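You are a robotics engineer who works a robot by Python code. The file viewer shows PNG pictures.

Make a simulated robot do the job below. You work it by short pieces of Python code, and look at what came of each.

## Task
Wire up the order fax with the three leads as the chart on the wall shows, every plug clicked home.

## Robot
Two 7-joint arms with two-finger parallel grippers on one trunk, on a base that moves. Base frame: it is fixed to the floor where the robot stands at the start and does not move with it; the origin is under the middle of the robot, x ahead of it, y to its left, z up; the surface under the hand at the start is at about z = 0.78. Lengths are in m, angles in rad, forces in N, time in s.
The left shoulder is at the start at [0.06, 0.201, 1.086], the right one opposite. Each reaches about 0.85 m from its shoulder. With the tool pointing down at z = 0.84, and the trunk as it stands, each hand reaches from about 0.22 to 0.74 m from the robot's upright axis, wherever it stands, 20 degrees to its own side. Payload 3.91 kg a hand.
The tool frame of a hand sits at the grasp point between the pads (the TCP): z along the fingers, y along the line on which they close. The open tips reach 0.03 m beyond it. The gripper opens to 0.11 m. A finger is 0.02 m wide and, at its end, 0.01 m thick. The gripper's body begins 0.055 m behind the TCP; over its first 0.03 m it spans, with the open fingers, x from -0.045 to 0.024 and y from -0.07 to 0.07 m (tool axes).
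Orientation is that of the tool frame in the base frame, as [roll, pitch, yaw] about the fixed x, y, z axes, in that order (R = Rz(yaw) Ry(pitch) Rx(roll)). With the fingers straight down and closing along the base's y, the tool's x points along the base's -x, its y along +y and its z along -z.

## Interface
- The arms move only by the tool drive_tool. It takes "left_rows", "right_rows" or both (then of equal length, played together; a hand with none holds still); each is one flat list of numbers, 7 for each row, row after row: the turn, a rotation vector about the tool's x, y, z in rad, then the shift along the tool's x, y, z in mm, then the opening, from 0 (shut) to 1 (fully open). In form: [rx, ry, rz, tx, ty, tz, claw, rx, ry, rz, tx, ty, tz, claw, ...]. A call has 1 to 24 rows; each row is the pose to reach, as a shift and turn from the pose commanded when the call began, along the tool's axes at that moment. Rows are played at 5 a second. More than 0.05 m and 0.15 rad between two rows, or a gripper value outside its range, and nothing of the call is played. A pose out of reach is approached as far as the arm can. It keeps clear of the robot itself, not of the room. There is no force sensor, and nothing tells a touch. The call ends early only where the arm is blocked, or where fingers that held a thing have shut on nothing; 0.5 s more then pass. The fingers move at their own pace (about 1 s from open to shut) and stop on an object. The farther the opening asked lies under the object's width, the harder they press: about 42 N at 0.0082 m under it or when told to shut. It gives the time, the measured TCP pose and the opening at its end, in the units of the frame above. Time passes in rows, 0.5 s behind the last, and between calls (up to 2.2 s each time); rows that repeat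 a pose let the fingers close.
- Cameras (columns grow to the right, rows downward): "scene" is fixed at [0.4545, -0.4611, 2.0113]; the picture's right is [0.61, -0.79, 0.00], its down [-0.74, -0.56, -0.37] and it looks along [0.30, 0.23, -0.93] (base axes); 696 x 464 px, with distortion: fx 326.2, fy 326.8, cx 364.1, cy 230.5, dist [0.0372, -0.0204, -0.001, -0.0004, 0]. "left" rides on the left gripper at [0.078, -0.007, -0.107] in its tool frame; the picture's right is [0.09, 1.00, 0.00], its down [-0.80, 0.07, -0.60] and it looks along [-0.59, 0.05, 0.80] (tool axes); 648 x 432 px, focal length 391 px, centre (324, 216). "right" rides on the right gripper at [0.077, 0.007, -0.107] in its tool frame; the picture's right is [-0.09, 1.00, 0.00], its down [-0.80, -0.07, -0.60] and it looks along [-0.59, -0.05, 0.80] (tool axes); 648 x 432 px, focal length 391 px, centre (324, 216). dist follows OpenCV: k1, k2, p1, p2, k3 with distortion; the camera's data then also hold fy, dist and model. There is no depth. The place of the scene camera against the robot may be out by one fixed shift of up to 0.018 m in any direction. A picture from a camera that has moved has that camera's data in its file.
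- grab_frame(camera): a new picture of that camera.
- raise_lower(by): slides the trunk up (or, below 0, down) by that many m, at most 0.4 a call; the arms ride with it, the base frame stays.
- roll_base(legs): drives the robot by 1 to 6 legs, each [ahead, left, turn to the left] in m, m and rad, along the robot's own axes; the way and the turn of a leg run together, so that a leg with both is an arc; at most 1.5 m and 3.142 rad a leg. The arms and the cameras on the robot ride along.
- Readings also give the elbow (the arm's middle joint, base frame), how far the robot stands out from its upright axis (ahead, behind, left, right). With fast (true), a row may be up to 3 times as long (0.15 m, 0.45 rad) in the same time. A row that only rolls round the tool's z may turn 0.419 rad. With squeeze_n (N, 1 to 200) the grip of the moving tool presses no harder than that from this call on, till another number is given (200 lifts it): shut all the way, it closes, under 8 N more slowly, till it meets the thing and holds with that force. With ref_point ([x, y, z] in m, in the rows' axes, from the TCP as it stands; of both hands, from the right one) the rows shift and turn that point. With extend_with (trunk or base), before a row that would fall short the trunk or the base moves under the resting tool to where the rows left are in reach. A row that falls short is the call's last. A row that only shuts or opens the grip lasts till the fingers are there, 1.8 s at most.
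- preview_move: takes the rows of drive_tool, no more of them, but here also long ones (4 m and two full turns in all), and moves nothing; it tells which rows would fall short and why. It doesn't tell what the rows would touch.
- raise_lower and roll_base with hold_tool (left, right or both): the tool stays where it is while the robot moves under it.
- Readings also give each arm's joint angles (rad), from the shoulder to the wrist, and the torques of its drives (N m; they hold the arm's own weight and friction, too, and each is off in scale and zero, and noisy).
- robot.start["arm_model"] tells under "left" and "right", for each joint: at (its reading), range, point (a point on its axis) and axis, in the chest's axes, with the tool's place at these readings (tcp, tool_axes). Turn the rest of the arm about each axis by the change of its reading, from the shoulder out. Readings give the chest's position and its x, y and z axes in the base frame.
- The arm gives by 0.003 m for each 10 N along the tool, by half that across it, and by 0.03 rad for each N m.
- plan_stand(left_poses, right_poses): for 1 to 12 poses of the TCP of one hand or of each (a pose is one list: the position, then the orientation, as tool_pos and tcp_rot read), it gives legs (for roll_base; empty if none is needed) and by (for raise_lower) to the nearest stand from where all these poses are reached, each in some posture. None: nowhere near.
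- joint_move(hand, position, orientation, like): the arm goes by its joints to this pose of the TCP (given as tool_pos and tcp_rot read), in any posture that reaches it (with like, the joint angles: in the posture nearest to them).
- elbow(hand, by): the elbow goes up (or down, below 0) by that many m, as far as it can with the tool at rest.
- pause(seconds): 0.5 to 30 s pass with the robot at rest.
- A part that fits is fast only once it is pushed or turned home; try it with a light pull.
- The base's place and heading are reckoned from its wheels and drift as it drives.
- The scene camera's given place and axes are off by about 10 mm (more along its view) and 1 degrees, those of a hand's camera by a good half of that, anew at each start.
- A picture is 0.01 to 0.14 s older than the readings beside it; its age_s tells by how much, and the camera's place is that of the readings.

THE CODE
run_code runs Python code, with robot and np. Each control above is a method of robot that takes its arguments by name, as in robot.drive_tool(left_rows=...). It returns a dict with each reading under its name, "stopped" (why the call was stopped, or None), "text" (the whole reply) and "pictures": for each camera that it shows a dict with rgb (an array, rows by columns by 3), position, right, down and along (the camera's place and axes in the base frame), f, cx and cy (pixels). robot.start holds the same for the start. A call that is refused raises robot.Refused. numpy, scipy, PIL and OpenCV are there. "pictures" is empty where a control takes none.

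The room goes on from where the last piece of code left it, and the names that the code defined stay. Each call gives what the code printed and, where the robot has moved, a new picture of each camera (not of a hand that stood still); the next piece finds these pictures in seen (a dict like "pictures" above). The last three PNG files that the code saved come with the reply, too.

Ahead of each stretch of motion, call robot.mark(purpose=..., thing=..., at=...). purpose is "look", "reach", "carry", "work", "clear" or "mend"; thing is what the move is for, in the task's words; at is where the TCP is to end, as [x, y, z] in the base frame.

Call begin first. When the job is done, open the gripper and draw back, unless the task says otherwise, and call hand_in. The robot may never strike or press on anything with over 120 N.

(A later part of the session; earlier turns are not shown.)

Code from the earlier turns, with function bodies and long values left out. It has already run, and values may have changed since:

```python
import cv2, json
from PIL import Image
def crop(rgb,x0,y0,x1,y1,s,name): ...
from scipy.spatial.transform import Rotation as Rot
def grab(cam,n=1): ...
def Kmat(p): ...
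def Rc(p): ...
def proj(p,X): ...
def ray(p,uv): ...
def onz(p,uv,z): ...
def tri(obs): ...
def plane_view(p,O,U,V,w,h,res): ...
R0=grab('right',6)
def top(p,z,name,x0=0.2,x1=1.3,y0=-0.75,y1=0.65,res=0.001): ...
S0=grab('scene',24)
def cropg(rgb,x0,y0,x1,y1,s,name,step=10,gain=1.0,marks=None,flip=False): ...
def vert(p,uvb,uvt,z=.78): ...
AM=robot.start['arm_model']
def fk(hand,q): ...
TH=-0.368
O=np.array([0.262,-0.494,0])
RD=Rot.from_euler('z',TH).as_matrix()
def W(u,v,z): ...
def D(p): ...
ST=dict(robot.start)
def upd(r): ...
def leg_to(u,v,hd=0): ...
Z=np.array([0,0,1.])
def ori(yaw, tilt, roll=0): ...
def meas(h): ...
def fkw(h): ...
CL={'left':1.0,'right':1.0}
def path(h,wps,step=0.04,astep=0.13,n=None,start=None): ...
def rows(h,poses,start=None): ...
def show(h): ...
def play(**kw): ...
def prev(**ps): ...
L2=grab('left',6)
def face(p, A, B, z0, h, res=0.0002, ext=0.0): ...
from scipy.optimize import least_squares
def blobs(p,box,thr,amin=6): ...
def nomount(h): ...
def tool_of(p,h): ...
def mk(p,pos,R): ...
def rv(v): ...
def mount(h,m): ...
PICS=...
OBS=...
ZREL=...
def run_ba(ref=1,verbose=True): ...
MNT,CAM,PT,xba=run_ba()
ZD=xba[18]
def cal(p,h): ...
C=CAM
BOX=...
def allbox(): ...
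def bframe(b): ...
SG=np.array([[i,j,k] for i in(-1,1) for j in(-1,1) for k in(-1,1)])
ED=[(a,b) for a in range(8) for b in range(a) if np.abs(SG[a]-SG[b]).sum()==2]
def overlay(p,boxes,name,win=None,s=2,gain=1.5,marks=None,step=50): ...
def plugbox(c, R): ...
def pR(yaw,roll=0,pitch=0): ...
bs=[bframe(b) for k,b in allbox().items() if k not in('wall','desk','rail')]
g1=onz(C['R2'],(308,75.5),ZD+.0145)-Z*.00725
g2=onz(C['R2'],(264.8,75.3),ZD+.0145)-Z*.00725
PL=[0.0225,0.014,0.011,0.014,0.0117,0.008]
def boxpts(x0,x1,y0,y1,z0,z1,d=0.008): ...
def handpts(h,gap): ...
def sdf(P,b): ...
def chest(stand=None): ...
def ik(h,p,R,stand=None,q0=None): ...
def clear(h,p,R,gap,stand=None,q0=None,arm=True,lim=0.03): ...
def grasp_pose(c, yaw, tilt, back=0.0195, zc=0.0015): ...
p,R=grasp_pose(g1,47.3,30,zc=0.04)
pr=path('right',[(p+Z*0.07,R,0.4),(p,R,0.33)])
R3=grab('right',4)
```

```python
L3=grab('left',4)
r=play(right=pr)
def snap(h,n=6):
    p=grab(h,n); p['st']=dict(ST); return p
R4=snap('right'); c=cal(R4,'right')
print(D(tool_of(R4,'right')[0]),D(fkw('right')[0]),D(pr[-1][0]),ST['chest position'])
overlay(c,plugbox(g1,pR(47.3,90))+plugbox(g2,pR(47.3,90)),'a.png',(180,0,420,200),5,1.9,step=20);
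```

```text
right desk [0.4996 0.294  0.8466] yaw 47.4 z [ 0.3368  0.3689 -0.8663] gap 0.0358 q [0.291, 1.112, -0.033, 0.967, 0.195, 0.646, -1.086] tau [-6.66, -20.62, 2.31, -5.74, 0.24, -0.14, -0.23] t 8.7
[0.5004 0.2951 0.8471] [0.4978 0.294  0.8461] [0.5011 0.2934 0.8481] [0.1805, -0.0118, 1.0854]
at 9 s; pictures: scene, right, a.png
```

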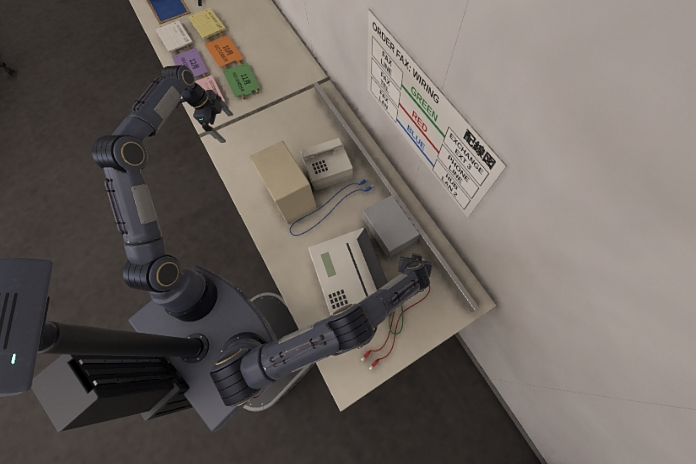

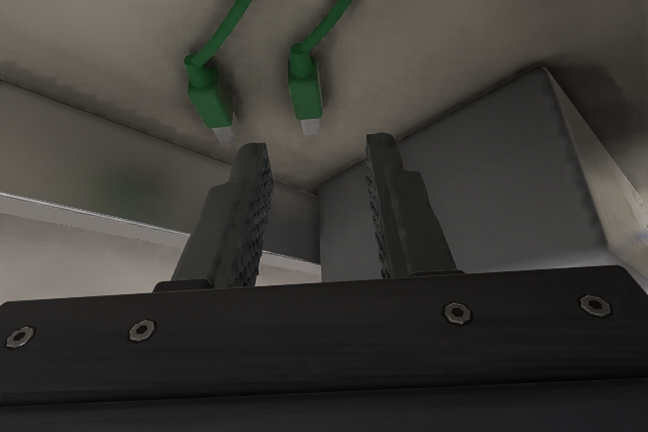

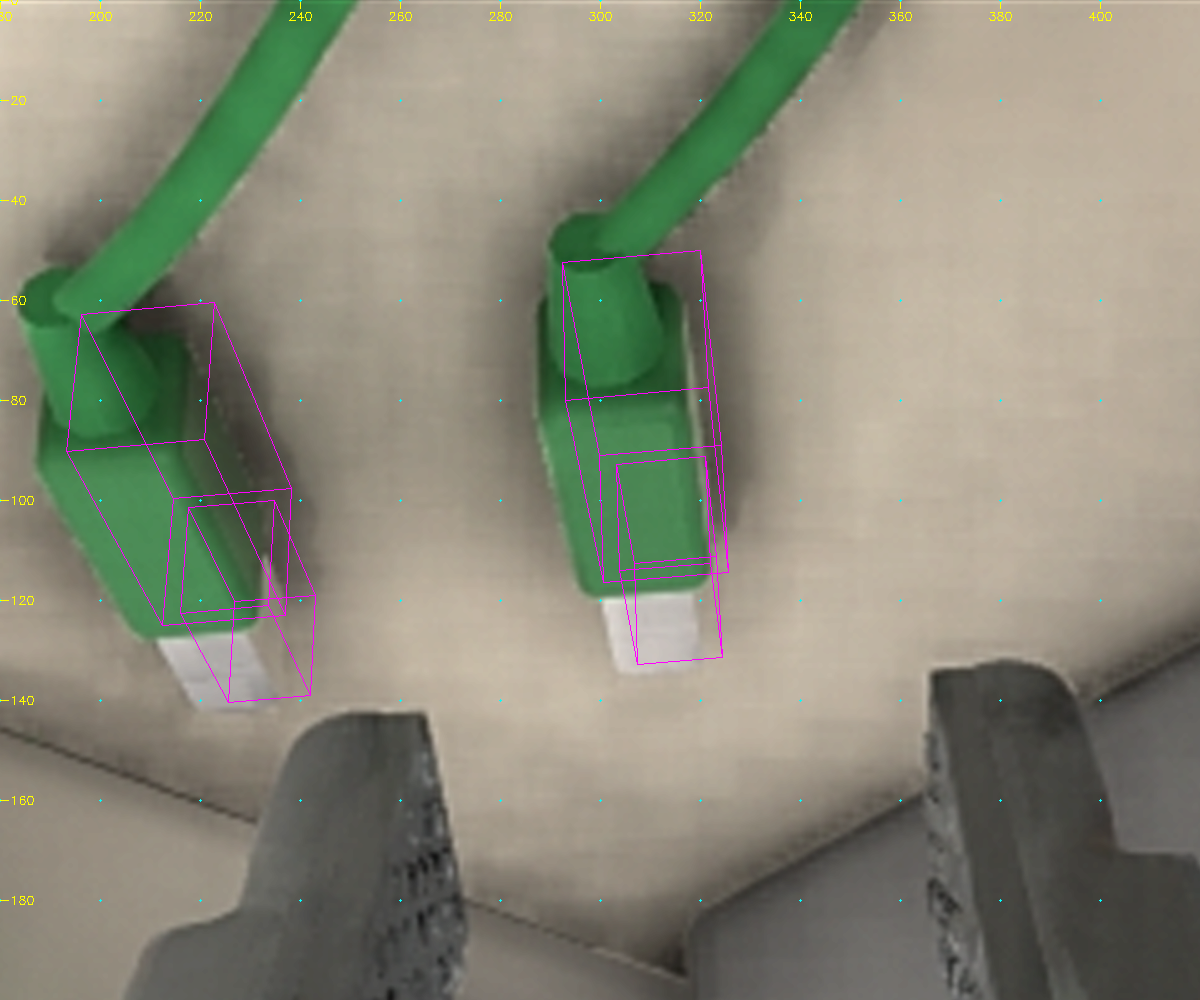

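```python
R4=snap('right',16)
cropg(R4['rgb'],175,35,335,150,9,'a.png',gain=2.1);
a=cropg(L3['rgb'],105,60,195,125,9,None,gain=2.2);b=cropg(L2['rgb'],265,112,298,140,21,None,gain=3.0)
Image.fromarray(np.hstack([a,b[:585]])).save('b.png')
```

```text
at 9 s; pictures: a.png, b.png
```

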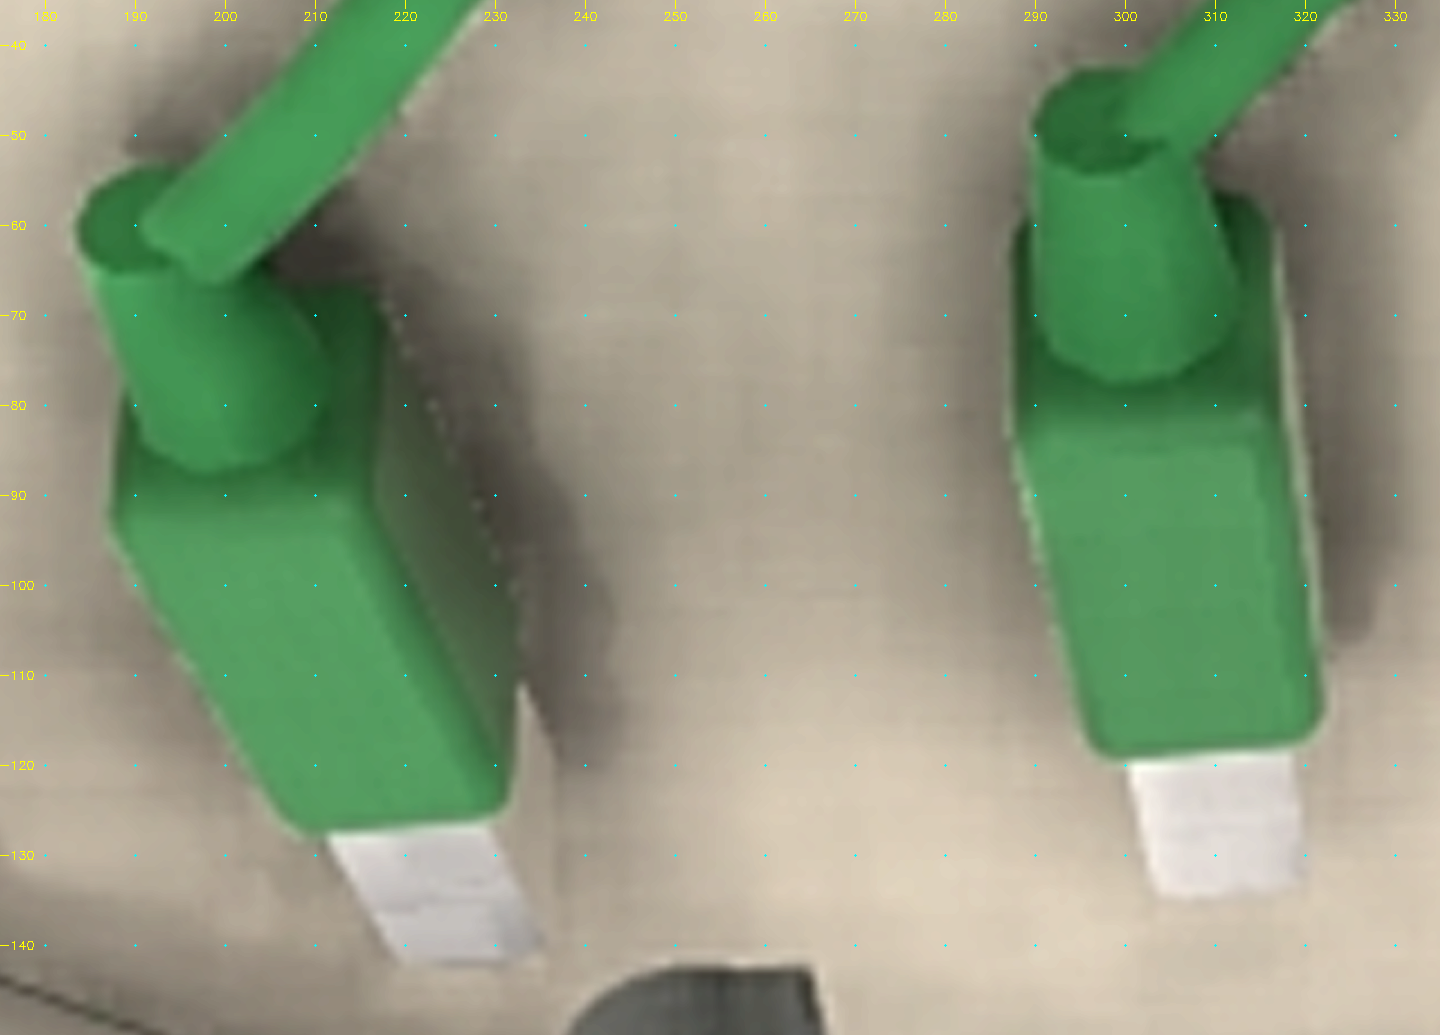

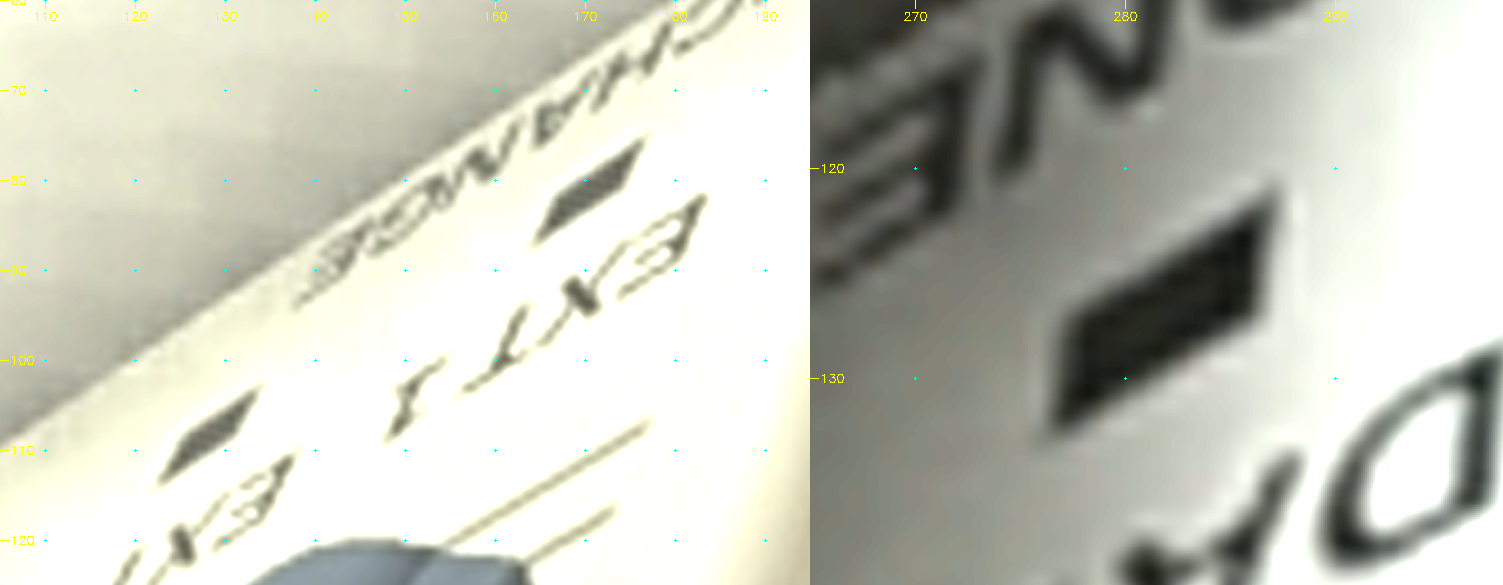

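```python
PICS.update({'R4':(R4,'right',2),'L3':(L3,'left',2),'R3':(R3,'right',2)})
OBS.update({'g1f':{'R2':(308,75.5),'R4':(309.7,119)},'g2f':{'R2':(264.8,75.3),'R4':(219.7,126.9)},'g1t':{'R2':(308.1,86.8),'R4':(311.7,134.4)},'g2t':{'R2':(265.6,86.5),'R4':(227.2,142)}})
for k in('g1f','g2f'): ZREL[k]=0.0138
for k in('red1','red2','g1','g2','b1','b2'): ZREL[k]=0.014
OBS['hubFR']['R4']=(545.5,66); OBS['EXT1']['L3']=(170.4,81.1); OBS['EXT2']['L3']=(128.2,108.4)
MNT,CAM,PT,xba=run_ba(ref=2,verbose=False)
for n in('g1f','g2f','g1t','g2t','hubFR','EXT1','EXT2','LAN'): print(n,D(PT[n]),{k:np.round(proj(CAM[k],PT[n])-uv,1).tolist() for k,uv in OBS[n].items()})
print('R4 pose corr',CAM['R4']['position']-cal(R4,'right')['position'])
c=mk(R0,*MNT['right']); print(proj(c,[[.0096,-.0179,.0297],[.0096,.0179,.0297]]),'seen (265.3,142.3),(365.7,134.2)')
for z in (.774,.777,.78):
    print(z,[D(onz(CAM['R4'],q,z+.0138)) for q in [(302,82),(309.7,119),(219.7,126.9)]],np.linalg.norm(onz(CAM['R4'],(309.7,119),z+.0138)-onz(CAM['R4'],(219.7,126.9),z+.0138)))
```

```text
cost 23.236234196612923 293
R [-0.0049  0.0017  0.0048  0.0001 -0.0117 -0.002 ] [0.0005 0.0006 0.0008 0.0032 0.0043 0.0023]
L [-0.0062  0.003   0.0046 -0.0076 -0.0101  0.0021] [0.0004 0.0006 0.0008 0.0031 0.0031 0.0023]
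S [-0.0016  0.0054  0.0228 -0.0094  0.0091  0.0002]
desk,w,zt [0.7801 0.0096 0.0297] [0.0014 0.0001 0.0007] stands [ 0.0029 -0.0008 -0.001   0.0002 -0.     -0.0033]
g1f [0.5188 0.3103 0.7938] {'R2': [0.4, 0.1], 'R4': [-0.2, -0.0]}
g2f [0.5484 0.284  0.7936] {'R2': [0.1, 0.0], 'R4': [-0.1, 0.0]}
g1t [0.5291 0.3209 0.7916] {'R2': [-0.3, -0.1], 'R4': [0.1, 0.0]}
g2t [0.5583 0.2935 0.7922] {'R2': [-0.3, -0.2], 'R4': [0.1, 0.1]}
hubFR [0.4414 0.3738 0.781 ] {'R2': [0.0, 1.5], 'S': [-1.1, 0.4], 'R4': [-0.1, -0.6]}
EXT1 [0.1655 0.8751 0.8202] {'L0': [0.0, 0.0], 'L1': [-0.0, -0.1], 'L3': [0.0, 0.0]}
EXT2 [0.1652 0.815  0.8203] {'L0': [0.1, -0.0], 'L1': [-0.1, 0.1], 'L3': [-0.0, -0.0]}
LAN [0.1472 0.3301 0.8201] {'R0': [-0.1, 0.0], 'R1': [0.1, -0.1]}
R4 pose corr [-0.0003 -0.0002 -0.0008]
[[266.8428 141.9167]
 [363.9745 134.1108]] seen (265.3,142.3),(365.7,134.2)
0.774 [array([0.5087, 0.2978, 0.7878]), array([0.5247, 0.3158, 0.7878]), array([0.5556, 0.2878, 0.7878])] 0.0417839717517255
0.777 [array([0.5062, 0.2956, 0.7908]), array([0.5217, 0.3131, 0.7908]), array([0.5518, 0.2858, 0.7908])] 0.040648272661361104
0.78 [array([0.5037, 0.2934, 0.7938]), array([0.5188, 0.3104, 0.7938]), array([0.5481, 0.2839, 0.7938])] 0.03951257357099671
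at 9 s; pictures: none, as the robot has not moved
```

```python
ZD=0.780
for k,b in BOX.items(): b[0]+=.001; b[1]-=.002; b[5]+=.0024; b[6]+=.0024
BOX0={k:list(v) for k,v in BOX.items()}
def tool_from_cam(c,h):
    R=Rc(c)@MNT[h][1].T; R=Rot.from_matrix(R).as_matrix(); return c['position']-R@MNT[h][0],R
def go(h,poses,start=None,**kw):
    st=start or meas(h); n=len(poses); k=int(np.ceil(n/24)); m=int(np.ceil(n/k))
    for i in range(0,n,m):
        r=upd(robot.drive_tool(**{h+'_rows':rows(h,poses[i:i+m],st)},**kw)); e=poses[i:i+m][-1]; st=e[:2]; CL[h]=e[2]
        if r['stopped']: print(r['text']); break
    show(h); return r
def topple_path(c,yaw,side,tilt=30,cl=0.33):
    p,R=grasp_pose(c,yaw,tilt,back=0.015,zc=0.003); y=R[:,1]*side; o=cl*.11/2+.0003-.0055
    return [(p+y*(o+a/1000)+Z*b/1000,R,cl) for a,b in [(-5,20),(-4.5,7),(-3.5,0),(-1,0),(2,2.4),(5,4.8),(8,7.2),(11,9.4),(14,10.8),(17,11.5)]]
g1=W(0.5188,0.3104,ZD+.007); g2=W(0.5481,0.2839,ZD+.007)
tp=topple_path(g1,48,+1)
for w in (tp[2],tp[-1]): print(clear('right',w[0],w[1],.037))
robot.mark(purpose='work',thing='green lead, first plug: roll it flat',at=tp[-1][0].tolist())
go('right',tp,tool_from_cam(CAM['R4'],'right'))
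R5=snap('right'); cropg(R5['rgb'],200,50,420,230,6,'a.png',gain=2.0,step=20);
```

```text
({'finger-desk': 0.0025, 'cam-fax': 0.0274, 'fore-tray': 0.0082}, array([ 0.31,  1.18, -0.02,  0.94,  0.2 ,  0.61, -1.11]), 0.0)
({'finger-hub': 0.0209, 'finger-desk': 0.014, 'body-fax': 0.0206, 'body-tray': 0.0154, 'cam-fax': 0.0097, 'cam-tray': 0.0179, 'fore-tray': 0.0074}, array([ 0.27,  1.12, -0.02,  1.05,  0.2 ,  0.55, -1.09]), 0.0)
right desk [0.482  0.3136 0.8251] yaw 47.9 z [ 0.3398  0.3674 -0.8658] gap 0.0358 q [0.278, 1.114, -0.023, 1.063, 0.192, 0.541, -1.093] tau [-6.51, -20.51, 2.78, -4.92, 0.28, -0.32, -0.24] t 11.2
at 11 s; pictures: scene, right, a.png
```

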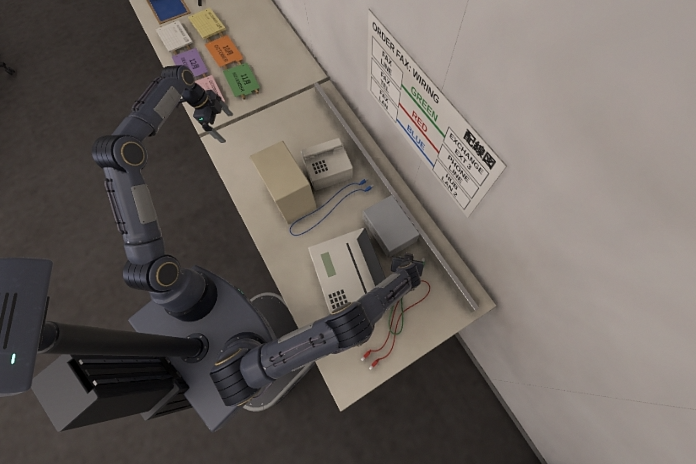

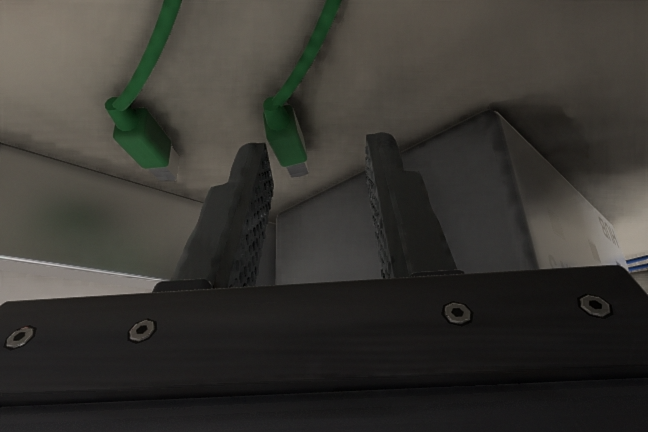

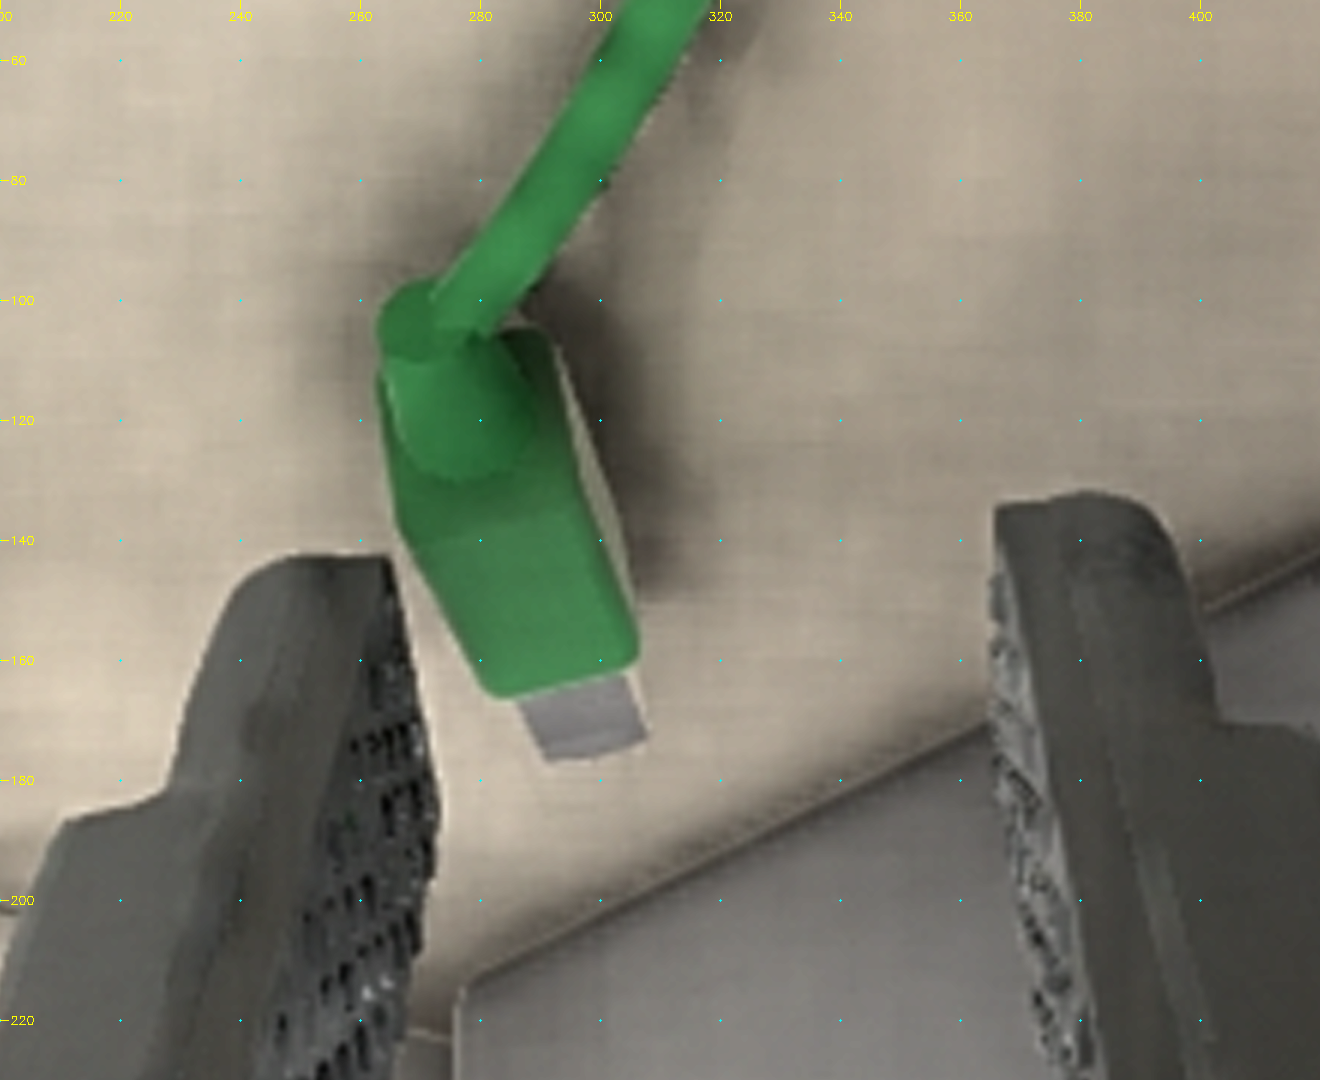

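```python
from scipy.spatial import ConvexHull
def colmask(rgb,col):
    a=rgb.astype(float)+1; s=a.sum(2); r,g,b=a[...,0]/s,a[...,1]/s,a[...,2]/s
    return {'green':(g-r)/0.16,'red':(r-g-0.02)/0.22,'blue':(b-r+0.05)/0.2}[col]
def sil(c,pos,R,rr=0.001):
    hs=np.array(PL[:3])/2-rr; cen=pos-R[:,0]*PL[0]/2; d=np.array([[i,j,k] for i in(-1,0,1) for j in(-1,0,1) for k in(-1,0,1) if (i,j,k)!=(0,0,0)],float); d/=np.linalg.norm(d,axis=1)[:,None]
    A=proj(c,cen+((SG*hs)[:,None]+d*rr).reshape(-1,3)@R.T); t=np.linspace(0,2*np.pi,20)[:-1]; ring=np.stack([0*t,np.cos(t),np.sin(t)],1)
    B=proj(c,pos+np.vstack([ring*.0044+[-PL[0],0,0],ring*.0028+[-PL[0]-.010,0,0]])@R.T)
    return A[ConvexHull(A).vertices],B[ConvexHull(B).vertices]
def polyd(P,poly):
    a=poly; b=np.roll(poly,-1,0); e=b-a; L=np.linalg.norm(e,axis=1)+1e-9; n=np.stack([e[:,1],-e[:,0]],1)/L[:,None]
    return ((P[:,None]-a)*n).sum(2).max(1)
def edgepts(c,col):
    m=cv2.resize(colmask(c['rgb'],col).astype(np.float32),None,fx=4,fy=4,interpolation=cv2.INTER_LINEAR)>1
    cs,_=cv2.findContours(m.astype(np.uint8),cv2.RETR_LIST,cv2.CHAIN_APPROX_NONE); P=np.vstack([k[::3,0] for k in cs if len(k)>40]).astype(float); return (P+.5)/4-.5
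def fitplug(c,col,pos,yaw,roll,pitch=0,name='a.png',ondesk=True,sp=2,sr=60,s=8,gain=2.0):
    P=edgepts(c,col); x=np.r_[D(pos)*1000,yaw,roll,pitch]
    def dist(x,P):
        A,B=sil(c,W(*(x[:3]/1000)),pR(*x[3:])); return np.minimum(polyd(P,A),polyd(P,B))
    for thr in (7,3,1.5):
        Q=P[np.abs(dist(x,P))<thr]
        def f(x):
            r=np.radians(x[4]); hz=(abs(np.sin(r))*PL[1]+abs(np.cos(r))*PL[2])/2
            return np.r_[dist(x,Q),(x[2]-(ZD+hz)*1000)*np.ones(30)*(0.5 if ondesk else 0),(x[5]-pitch)/sp*np.ones(4),(x[4]-roll)/sr*np.ones(4)]
        o=least_squares(f,x,loss='cauchy',f_scale=thr/3); x=o.x
    pos=W(*(x[:3]/1000)); print('plug u,v,z,yaw,roll,pitch',np.round(x,1),'rms',np.sqrt(np.mean(dist(x,Q)**2)).round(2),len(Q))
    if name:
        u,v=proj(c,pos-pR(*x[3:])[:,0]*.01).astype(int); w=480//s; win=(u-w,v-w,u+w,v+w); im=overlay(c,plugbox(pos,pR(*x[3:])),None,win,s,gain,step=20)
        for q in sil(c,pos,pR(*x[3:])): cv2.polylines(im,[np.round((q-win[:2])*s).astype(np.int32)],True,(255,255,0),1)
        Image.fromarray(im).save(name)
    return pos,x[3:]
fitplug(CAM['R4'],'green',g1,48,90,name='b.png'); fitplug(CAM['R4'],'green',g2,48,90,name=None)
c5=cal(R5,'right'); fitplug(c5,'green',g2,48,90,name=None)
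gp,ga=fitplug(c5,'green',onz(c5,(295,164),ZD+.014)-Z*.007,52,80)
```

```text
plug u,v,z,yaw,roll,pitch [520.4 310.8 785.5  46.6  87.4   0. ] rms 0.6 221
plug u,v,z,yaw,roll,pitch [547.5 283.6 786.9  47.7  88.8   2. ] rms 0.69 158
plug u,v,z,yaw,roll,pitch [546.2 284.8 788.   46.4  74.7   1.6] rms 0.69 143
plug u,v,z,yaw,roll,pitch [511.6 327.5 786.5  50.4  75.8   1.1] rms 0.68 181
at 11 s; pictures: b.png, a.png
```

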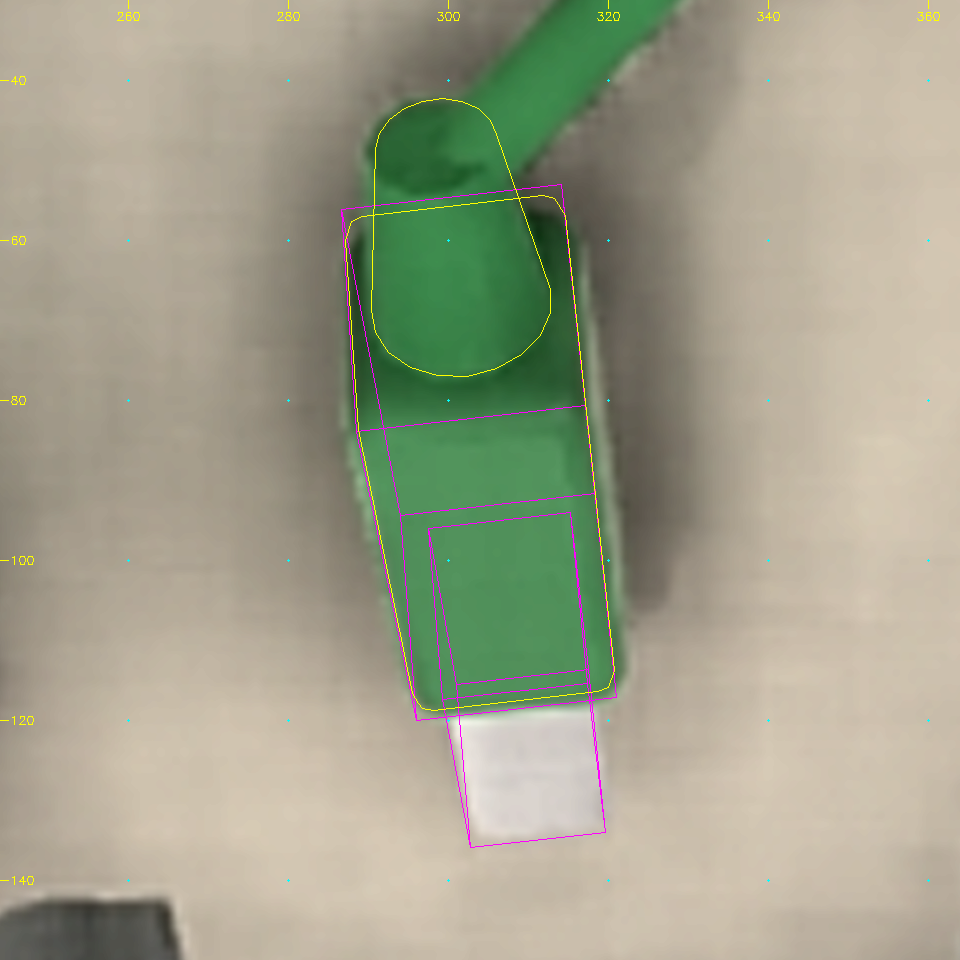

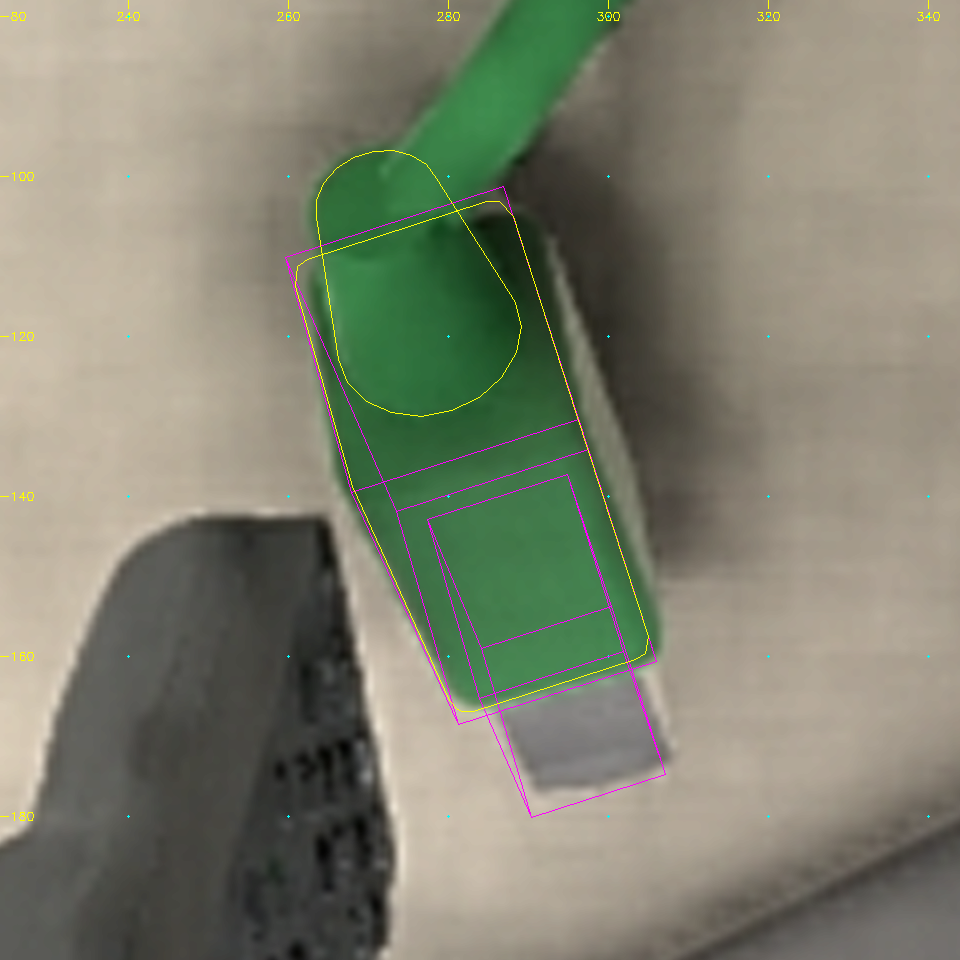

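```python
R5b=snap('right'); print('change since',np.abs(R5b['rgb'].astype(int)-R5['rgb']).max())
def dtop(c,u0,u1,v0,v1,res,z=None,gain=1.0,grid=0.05):
    im=plane_view(c,W(u1,v1,z or ZD+.003),-RD[:,1],-RD[:,0],int((v1-v0)/res),int((u1-u0)/res),res); im=np.clip(im*float(gain),0,255).astype(np.uint8)
    for u in np.arange(np.ceil(u0/grid)*grid,u1,grid):
        cv2.putText(im,'%.2f'%u,(0,int((u1-u)/res)+4),0,0.4,(255,255,0),1)
        for v in np.arange(np.ceil(v0/grid)*grid,v1,grid): cv2.circle(im,(int((v1-v)/res),int((u1-u)/res)),1,(0,255,255),-1)
    for v in np.arange(np.ceil(v0/grid)*grid,v1,grid): cv2.putText(im,'%.2f'%v,(int((v1-v)/res)-14,12),0,0.4,(255,255,0),1)
    return im
ims=[dtop(c,.40,.58,.18,.36,.0002,ZD+.005,2.0) for c in (CAM['R2'],CAM['R4'],c5)]
Image.fromarray((ims[0]*.5+ims[2]*.5).astype(np.uint8)).save('a.png')
S2=grab('scene',6)
Image.fromarray(np.hstack([dtop(cal(s,'scene'),.1,.6,0,.35,.0005,gain=1.3) for s in (S0,S2)])).save('b.png')
```

```text
change since 2
at 11 s; pictures: a.png, b.png
```

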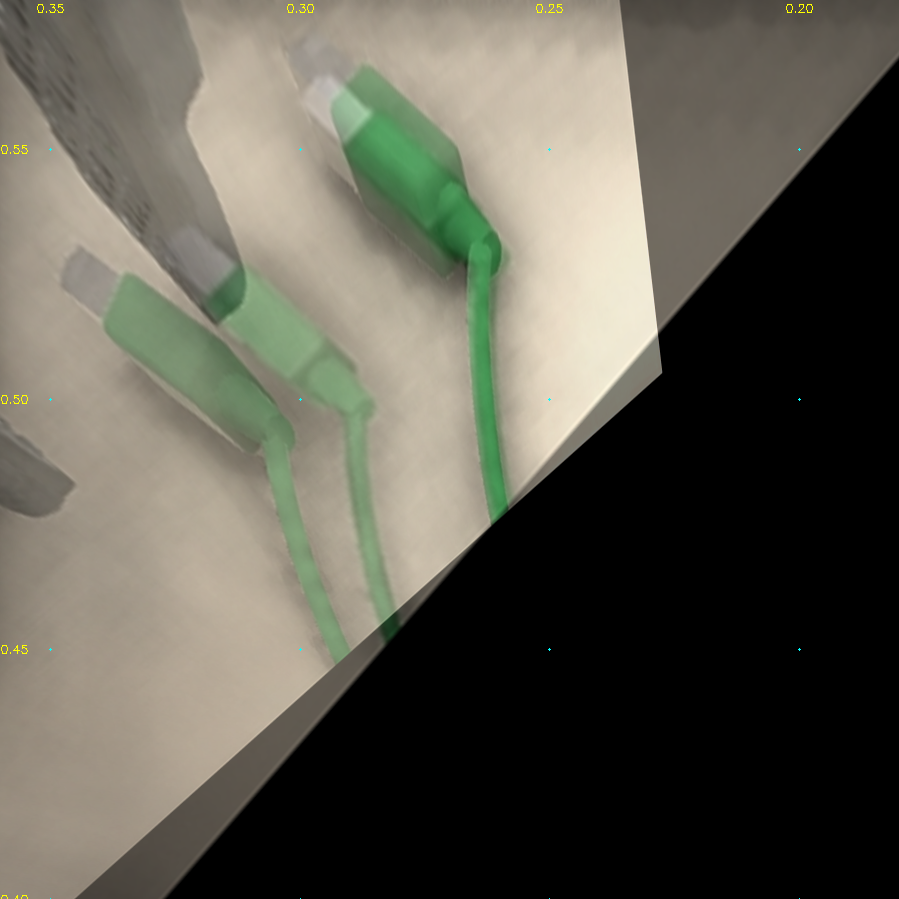

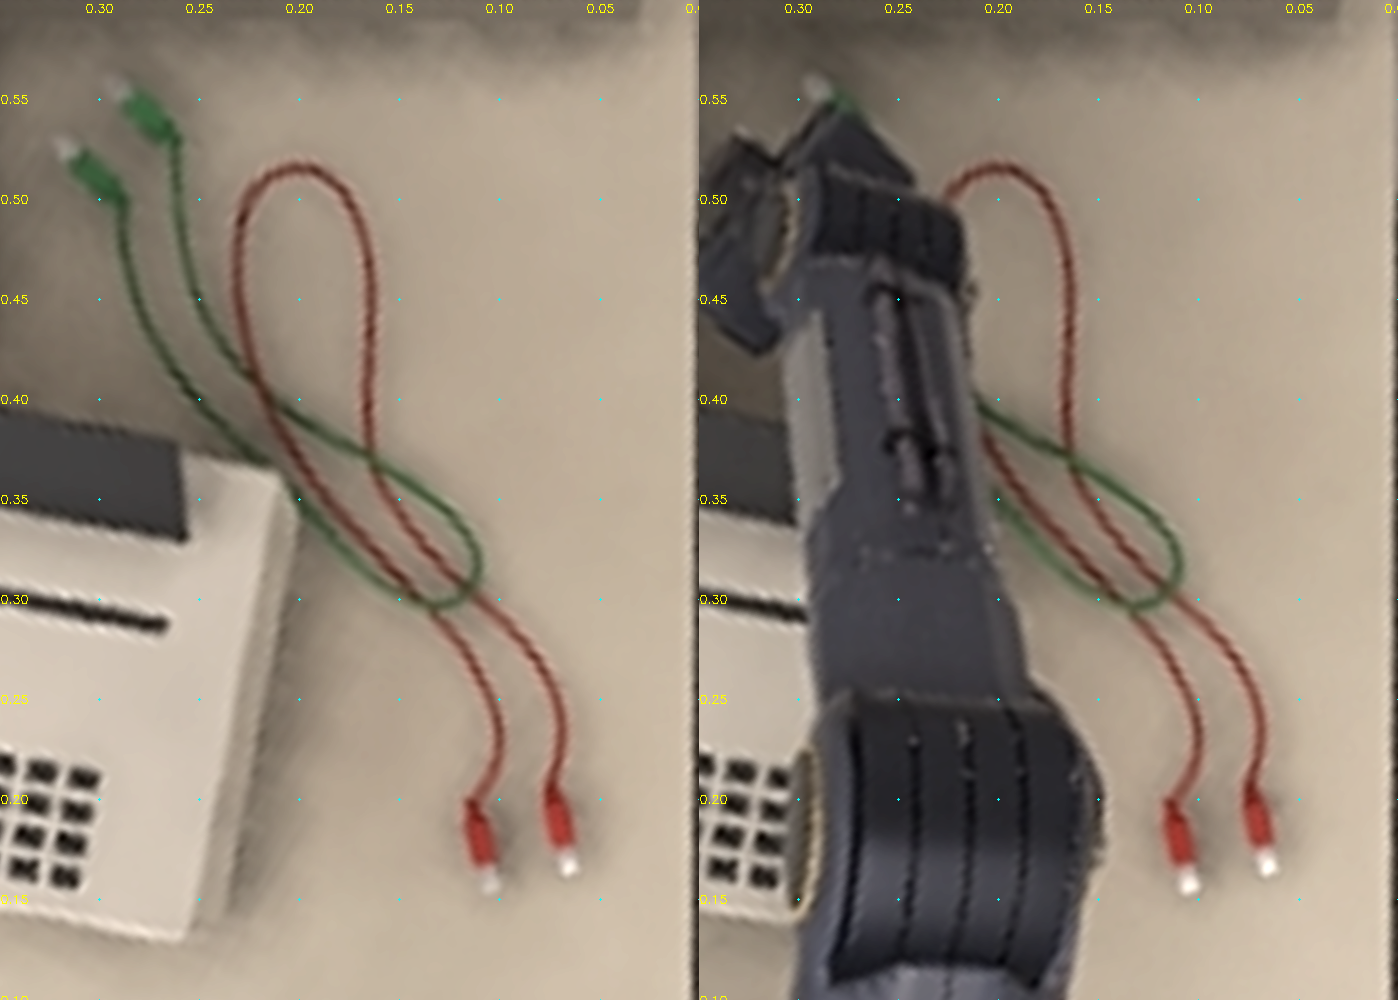

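```python
FT=np.array([-np.cos(np.pi/6),0,.5]); UT=np.array([-.5,0,-np.cos(np.pi/6)]); KT=np.array([.0096,0,.0297])
GRIP1=KT+FT*0.0205+UT*0.005
def Apose(T,yaw,pitch,grip=GRIP1,tilt=30):
    R=ori(yaw,tilt+pitch); return T-R@grip,R
def Hpose(T,yaw,pitch,roll,off):
    # helper hand on the plug's axis, finger tips 'off' ahead of the boot's front; roll 0: camera on top
    P=pR(yaw,0,-pitch); f,up=P[:,0],P[:,2]; z=-f; R=rv(f*np.radians(roll))@np.stack([up,np.cross(z,up),z],1); return T+f*(off+.0297),R
def simpath(h,poses,stand=None,q0=None,lim=0.03,every=2):
    q=q0
    for i,w in enumerate(poses):
        if i%every==every-1 or i==len(poses)-1:
            o,q,e=clear(h,w[0],w[1],w[2]*.11,stand,q,lim=lim); print(i,np.round(D(w[0]),3),o,q,e)
        else: q,e=ik(h,w[0],w[1],stand,q)
    return q
def carried(h,stand,pose=None):
    p,R=pose or meas(h); c0,C0=chest(); c1,C1=chest(stand); return c1+C1@C0.T@(p-c0),Rot.from_matrix(C1@C0.T@R).as_matrix()
stand=(-0.36,0.47,0.0)
for yaw,pitch in ((80,0),(80,20),(90,25)):
    T=W(0.04,0.32,0.95); print('---',yaw,pitch)
    print('A',clear('right',*Apose(T,yaw,pitch),.011,stand))
    s=carried('left',stand); pl=path('left',[(*Hpose(T,yaw,pitch,0,.15),.3),(*Hpose(T,yaw,pitch,0,.004),.3),(*Hpose(T,yaw,pitch,-90,.004),.3)],start=s)
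    simpath('left',pl,stand,every=6)
```

```text
--- 80 0
A ({}, array([ 0.35,  0.35,  0.24,  2.06,  0.15,  0.68, -1.66]), 0.0)
5 [0.152 0.881 1.037] {'finger-exch': -0.0108} [ 0.36  0.73 -0.09  0.93 -0.04  1.65 -0.89] 0.0
11 [0.127 0.76  1.01 ] {'finger-exch': 0.0166, 'body-exch': 0.0006} [ 0.25  0.84 -0.12  1.05  0.2   1.82 -0.3 ] 0.0
17 [0.098 0.623 0.979] {'body-exch': -0.0196, 'fore-exch': -0.0081} [ 0.2   0.93 -0.1   1.34  0.63  1.7   0.23] 0.0
23 [0.066 0.47  0.95 ] {'fore-exch': 0.0215} [0.13 1.06 0.01 1.72 1.16 1.34 0.42] 0.0
29 [0.046 0.353 0.95 ] {} [-0.03  1.17  0.17  1.73  1.35  1.11  0.01] 0.0
35 [0.046 0.353 0.95 ] {} [ 0.01  1.18  0.22  1.73  1.31  1.07 -0.62] 0.0
41 [0.046 0.353 0.95 ] {} [ 0.05  1.19  0.27  1.73  1.27  1.03 -1.19] 0.0
--- 80 20
A ({}, array([ 0.82,  0.5 ,  0.53,  2.05,  0.43,  0.74, -2.09]), 0.0)
5 [0.151 0.873 1.05 ] {'finger-exch': 0.0039} [ 0.33  0.65 -0.1   1.03 -0.04  1.56 -0.81] 0.0
11 [0.123 0.744 1.037] {} [ 0.17  0.68 -0.14  1.2   0.18  1.65 -0.14] 0.0
17 [0.093 0.597 1.023] {} [ 0.05  0.7  -0.13  1.51  0.6   1.47  0.46] 0.0
23 [0.059 0.426 0.989] {} [-0.11  0.82 -0.01  1.82  1.12  1.02  0.67] 0.0
29 [0.045 0.351 0.962] {} [-0.17  0.97  0.13  1.8   1.23  0.83  0.15] 0.0
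35 [0.045 0.351 0.962] {} [-0.1   0.98  0.21  1.8   1.17  0.78 -0.46] 0.0
40 [0.045 0.351 0.962] {} [-0.05  0.99  0.28  1.8   1.11  0.73 -0.91] 0.0
--- 90 25
A ({}, array([ 0.82,  0.61,  0.54,  1.92,  0.34,  0.93, -2.14]), 0.0)
5 [0.145 0.878 1.054] {'finger-exch': 0.0078} [ 0.35  0.6  -0.09  1.08 -0.02  1.51 -0.81] 0.0
11 [0.112 0.753 1.045] {} [ 0.2   0.58 -0.13  1.31  0.19  1.55 -0.15] 0.0
17 [0.074 0.612 1.035] {} [ 0.06  0.55 -0.13  1.67  0.57  1.33  0.45] 0.0
23 [0.04  0.456 1.014] {} [-0.09  0.61  0.    2.03  1.19  0.86  0.68] 0.0
29 [0.04  0.351 0.964] {} [-0.2   0.88  0.15  1.94  1.48  0.63  0.14] 0.0
35 [0.04  0.351 0.964] {} [-0.18  0.89  0.18  1.94  1.46  0.61 -0.5 ] 0.0
41 [0.04  0.351 0.964] {} [-0.15  0.89  0.22  1.94  1.45  0.59 -1.08] 0.0
at 11 s; pictures: none, as the robot has not moved
```

```python
A=onz(c5,(283.5,136.5),ZD+.0147);B=onz(c5,(295,164),ZD+.0145); print(D(A),D(B),np.degrees(np.arctan2(*(D(B)-D(A))[1::-1])))
gp=B-pR(51)[:,1]*0.002
p,R=grasp_pose(gp,51,30,back=0.0205,zc=0.002); st=tool_from_cam(c5,'right')
robot.mark(purpose='reach',thing='green lead, first plug',at=p.tolist())
go('right',[((p+st[0])/2+Z*.005,R,.31),(p+Z*.005,R,.28),(p,R,.26),(p,R,.26),(p,R,0)],st,squeeze_n=42)
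R6=snap('right'); cropg(R6['rgb'],220,80,420,230,6,'a.png',gain=2.0,step=20)
pr=path('right',[(p+Z*.04+W(-.005,-.03,0)-O,R,0),(W(.45,.19,.90),ori(50,30),0),(W(.33,.12,.93),ori(55,33),0),(W(.17,.14,.96),ori(70,40),0)])
simpath('right',pr);
```

```text
[0.4953 0.3115 0.7947] [0.508  0.3275 0.7945] 51.59859208981634
right desk [0.4928 0.3035 0.8128] yaw 50.9 z [ 0.3142  0.3894 -0.8658] gap 0.0105 q [0.323, 1.178, 0.01, 0.949, 0.182, 0.623, -1.161] tau [-7.0, -20.34, 2.43, -4.74, 0.26, -0.18, -0.21] t 12.8
1 [0.484 0.268 0.855] {'body-tray': 0.0285} [ 0.36  1.06  0.01  1.02  0.18  0.68 -1.19] 0.0
3 [0.462 0.217 0.885] {} [ 0.44  0.93  0.03  1.13  0.19  0.71 -1.25] 0.0
5 [0.417 0.171 0.908] {'body-tray': 0.0284} [ 0.57  0.77  0.08  1.3   0.22  0.71 -1.38] 0.0
7 [0.354 0.134 0.924] {} [ 0.74  0.62  0.16  1.51  0.28  0.71 -1.58] 0.0
9 [0.288 0.125 0.938] {} [ 0.91  0.49  0.24  1.7   0.36  0.74 -1.8 ] 0.0
11 [0.226 0.133 0.95 ] {} [ 1.04  0.37  0.29  1.87  0.43  0.8  -2.02] 0.0
13 [0.17 0.14 0.96] {} [ 1.15  0.27  0.3   2.    0.48  0.88 -2.22] 0.0
at 13 s; pictures: scene, right, a.png
```

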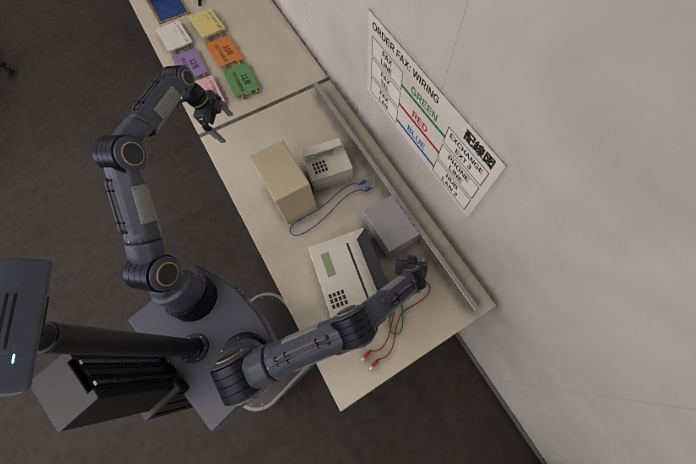

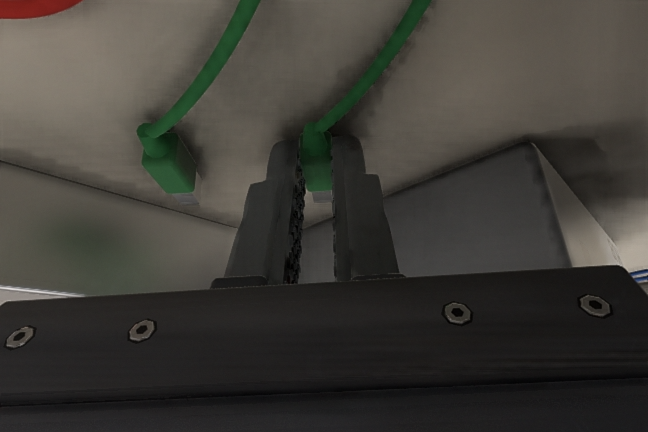

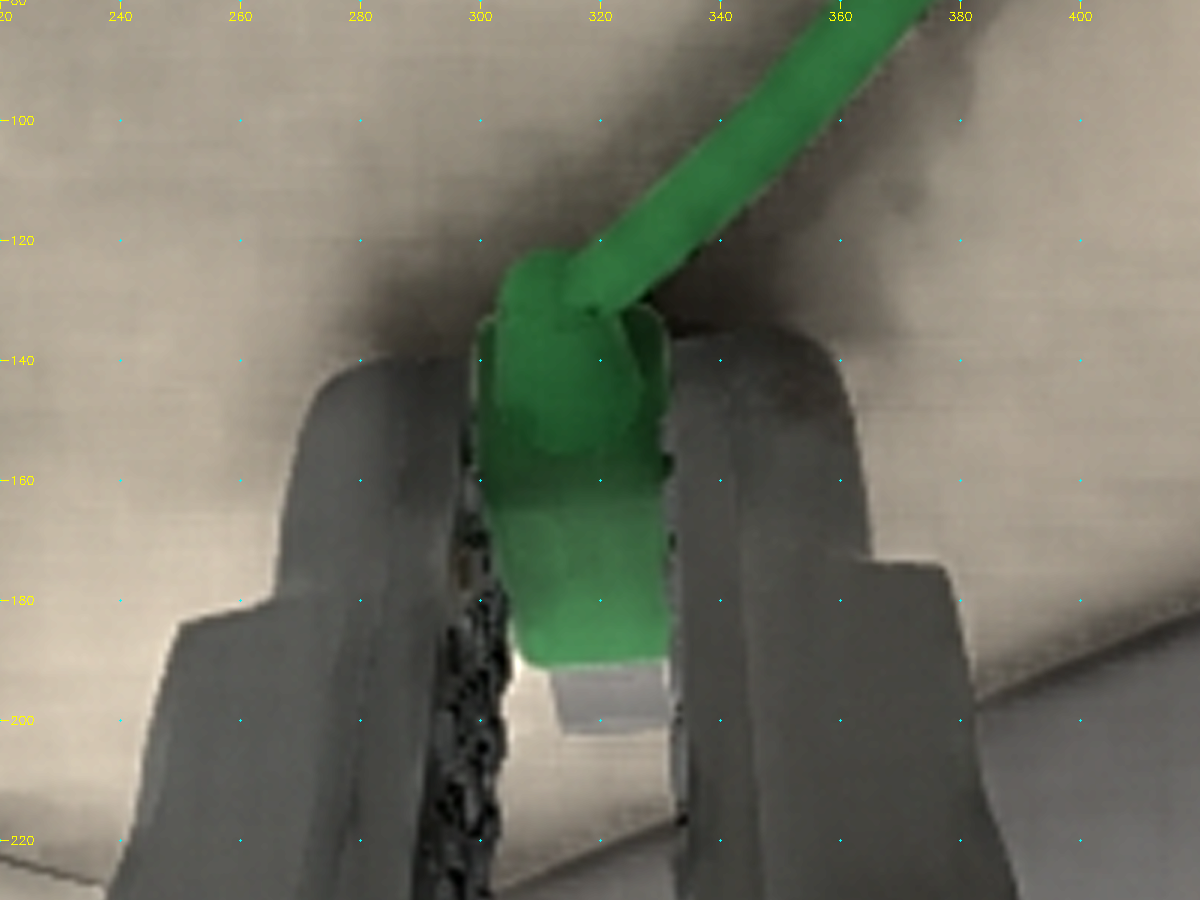

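```python
stand=(-0.36,0.52,0.05)
pr=path('right',[(p+Z*.04+W(-.005,-.03,0)-O,R,0),(W(.45,.19,.90),ori(52,30),0),(W(.35,.14,.94),ori(62,35),0),(W(.25,.17,.96),ori(75,40),0)])
simpath('right',pr,every=3); print(D(carried('right',stand,pr[-1][:2])[0]),D(carried('left',stand)[0]))
robot.mark(purpose='carry',thing='green lead, first plug',at=W(.04,.31,.97).tolist())
go('right',pr); S3=grab('scene',4)
cropg(S3['rgb'],290,220,470,400,6,'a.png',gain=1.4,step=20);
```

```text
2 [0.471 0.238 0.873] {'body-tray': 0.0259} [ 0.41  0.98  0.03  1.08  0.18  0.7  -1.24] 0.0
5 [0.403 0.167 0.919] {} [ 0.62  0.74  0.13  1.32  0.23  0.77 -1.49] 0.0
8 [0.307 0.153 0.949] {} [ 0.85  0.54  0.26  1.61  0.32  0.85 -1.83] 0.0
10 [0.25 0.17 0.96] {} [ 0.94  0.44  0.32  1.78  0.37  0.89 -2.01] 0.0
[0.0803 0.1755 0.961 ] [0.1486 1.0659 1.0619]
right desk [0.2499 0.1692 0.9603] yaw 75.2 z [ 0.1644  0.6229 -0.7648] gap 0.0105 q [0.956, 0.44, 0.325, 1.772, 0.361, 0.897, -2.011] tau [-3.51, -13.97, 3.11, -3.58, 0.44, 0.27, -0.18] t 15.5
at 16 s; pictures: scene, right, a.png
```

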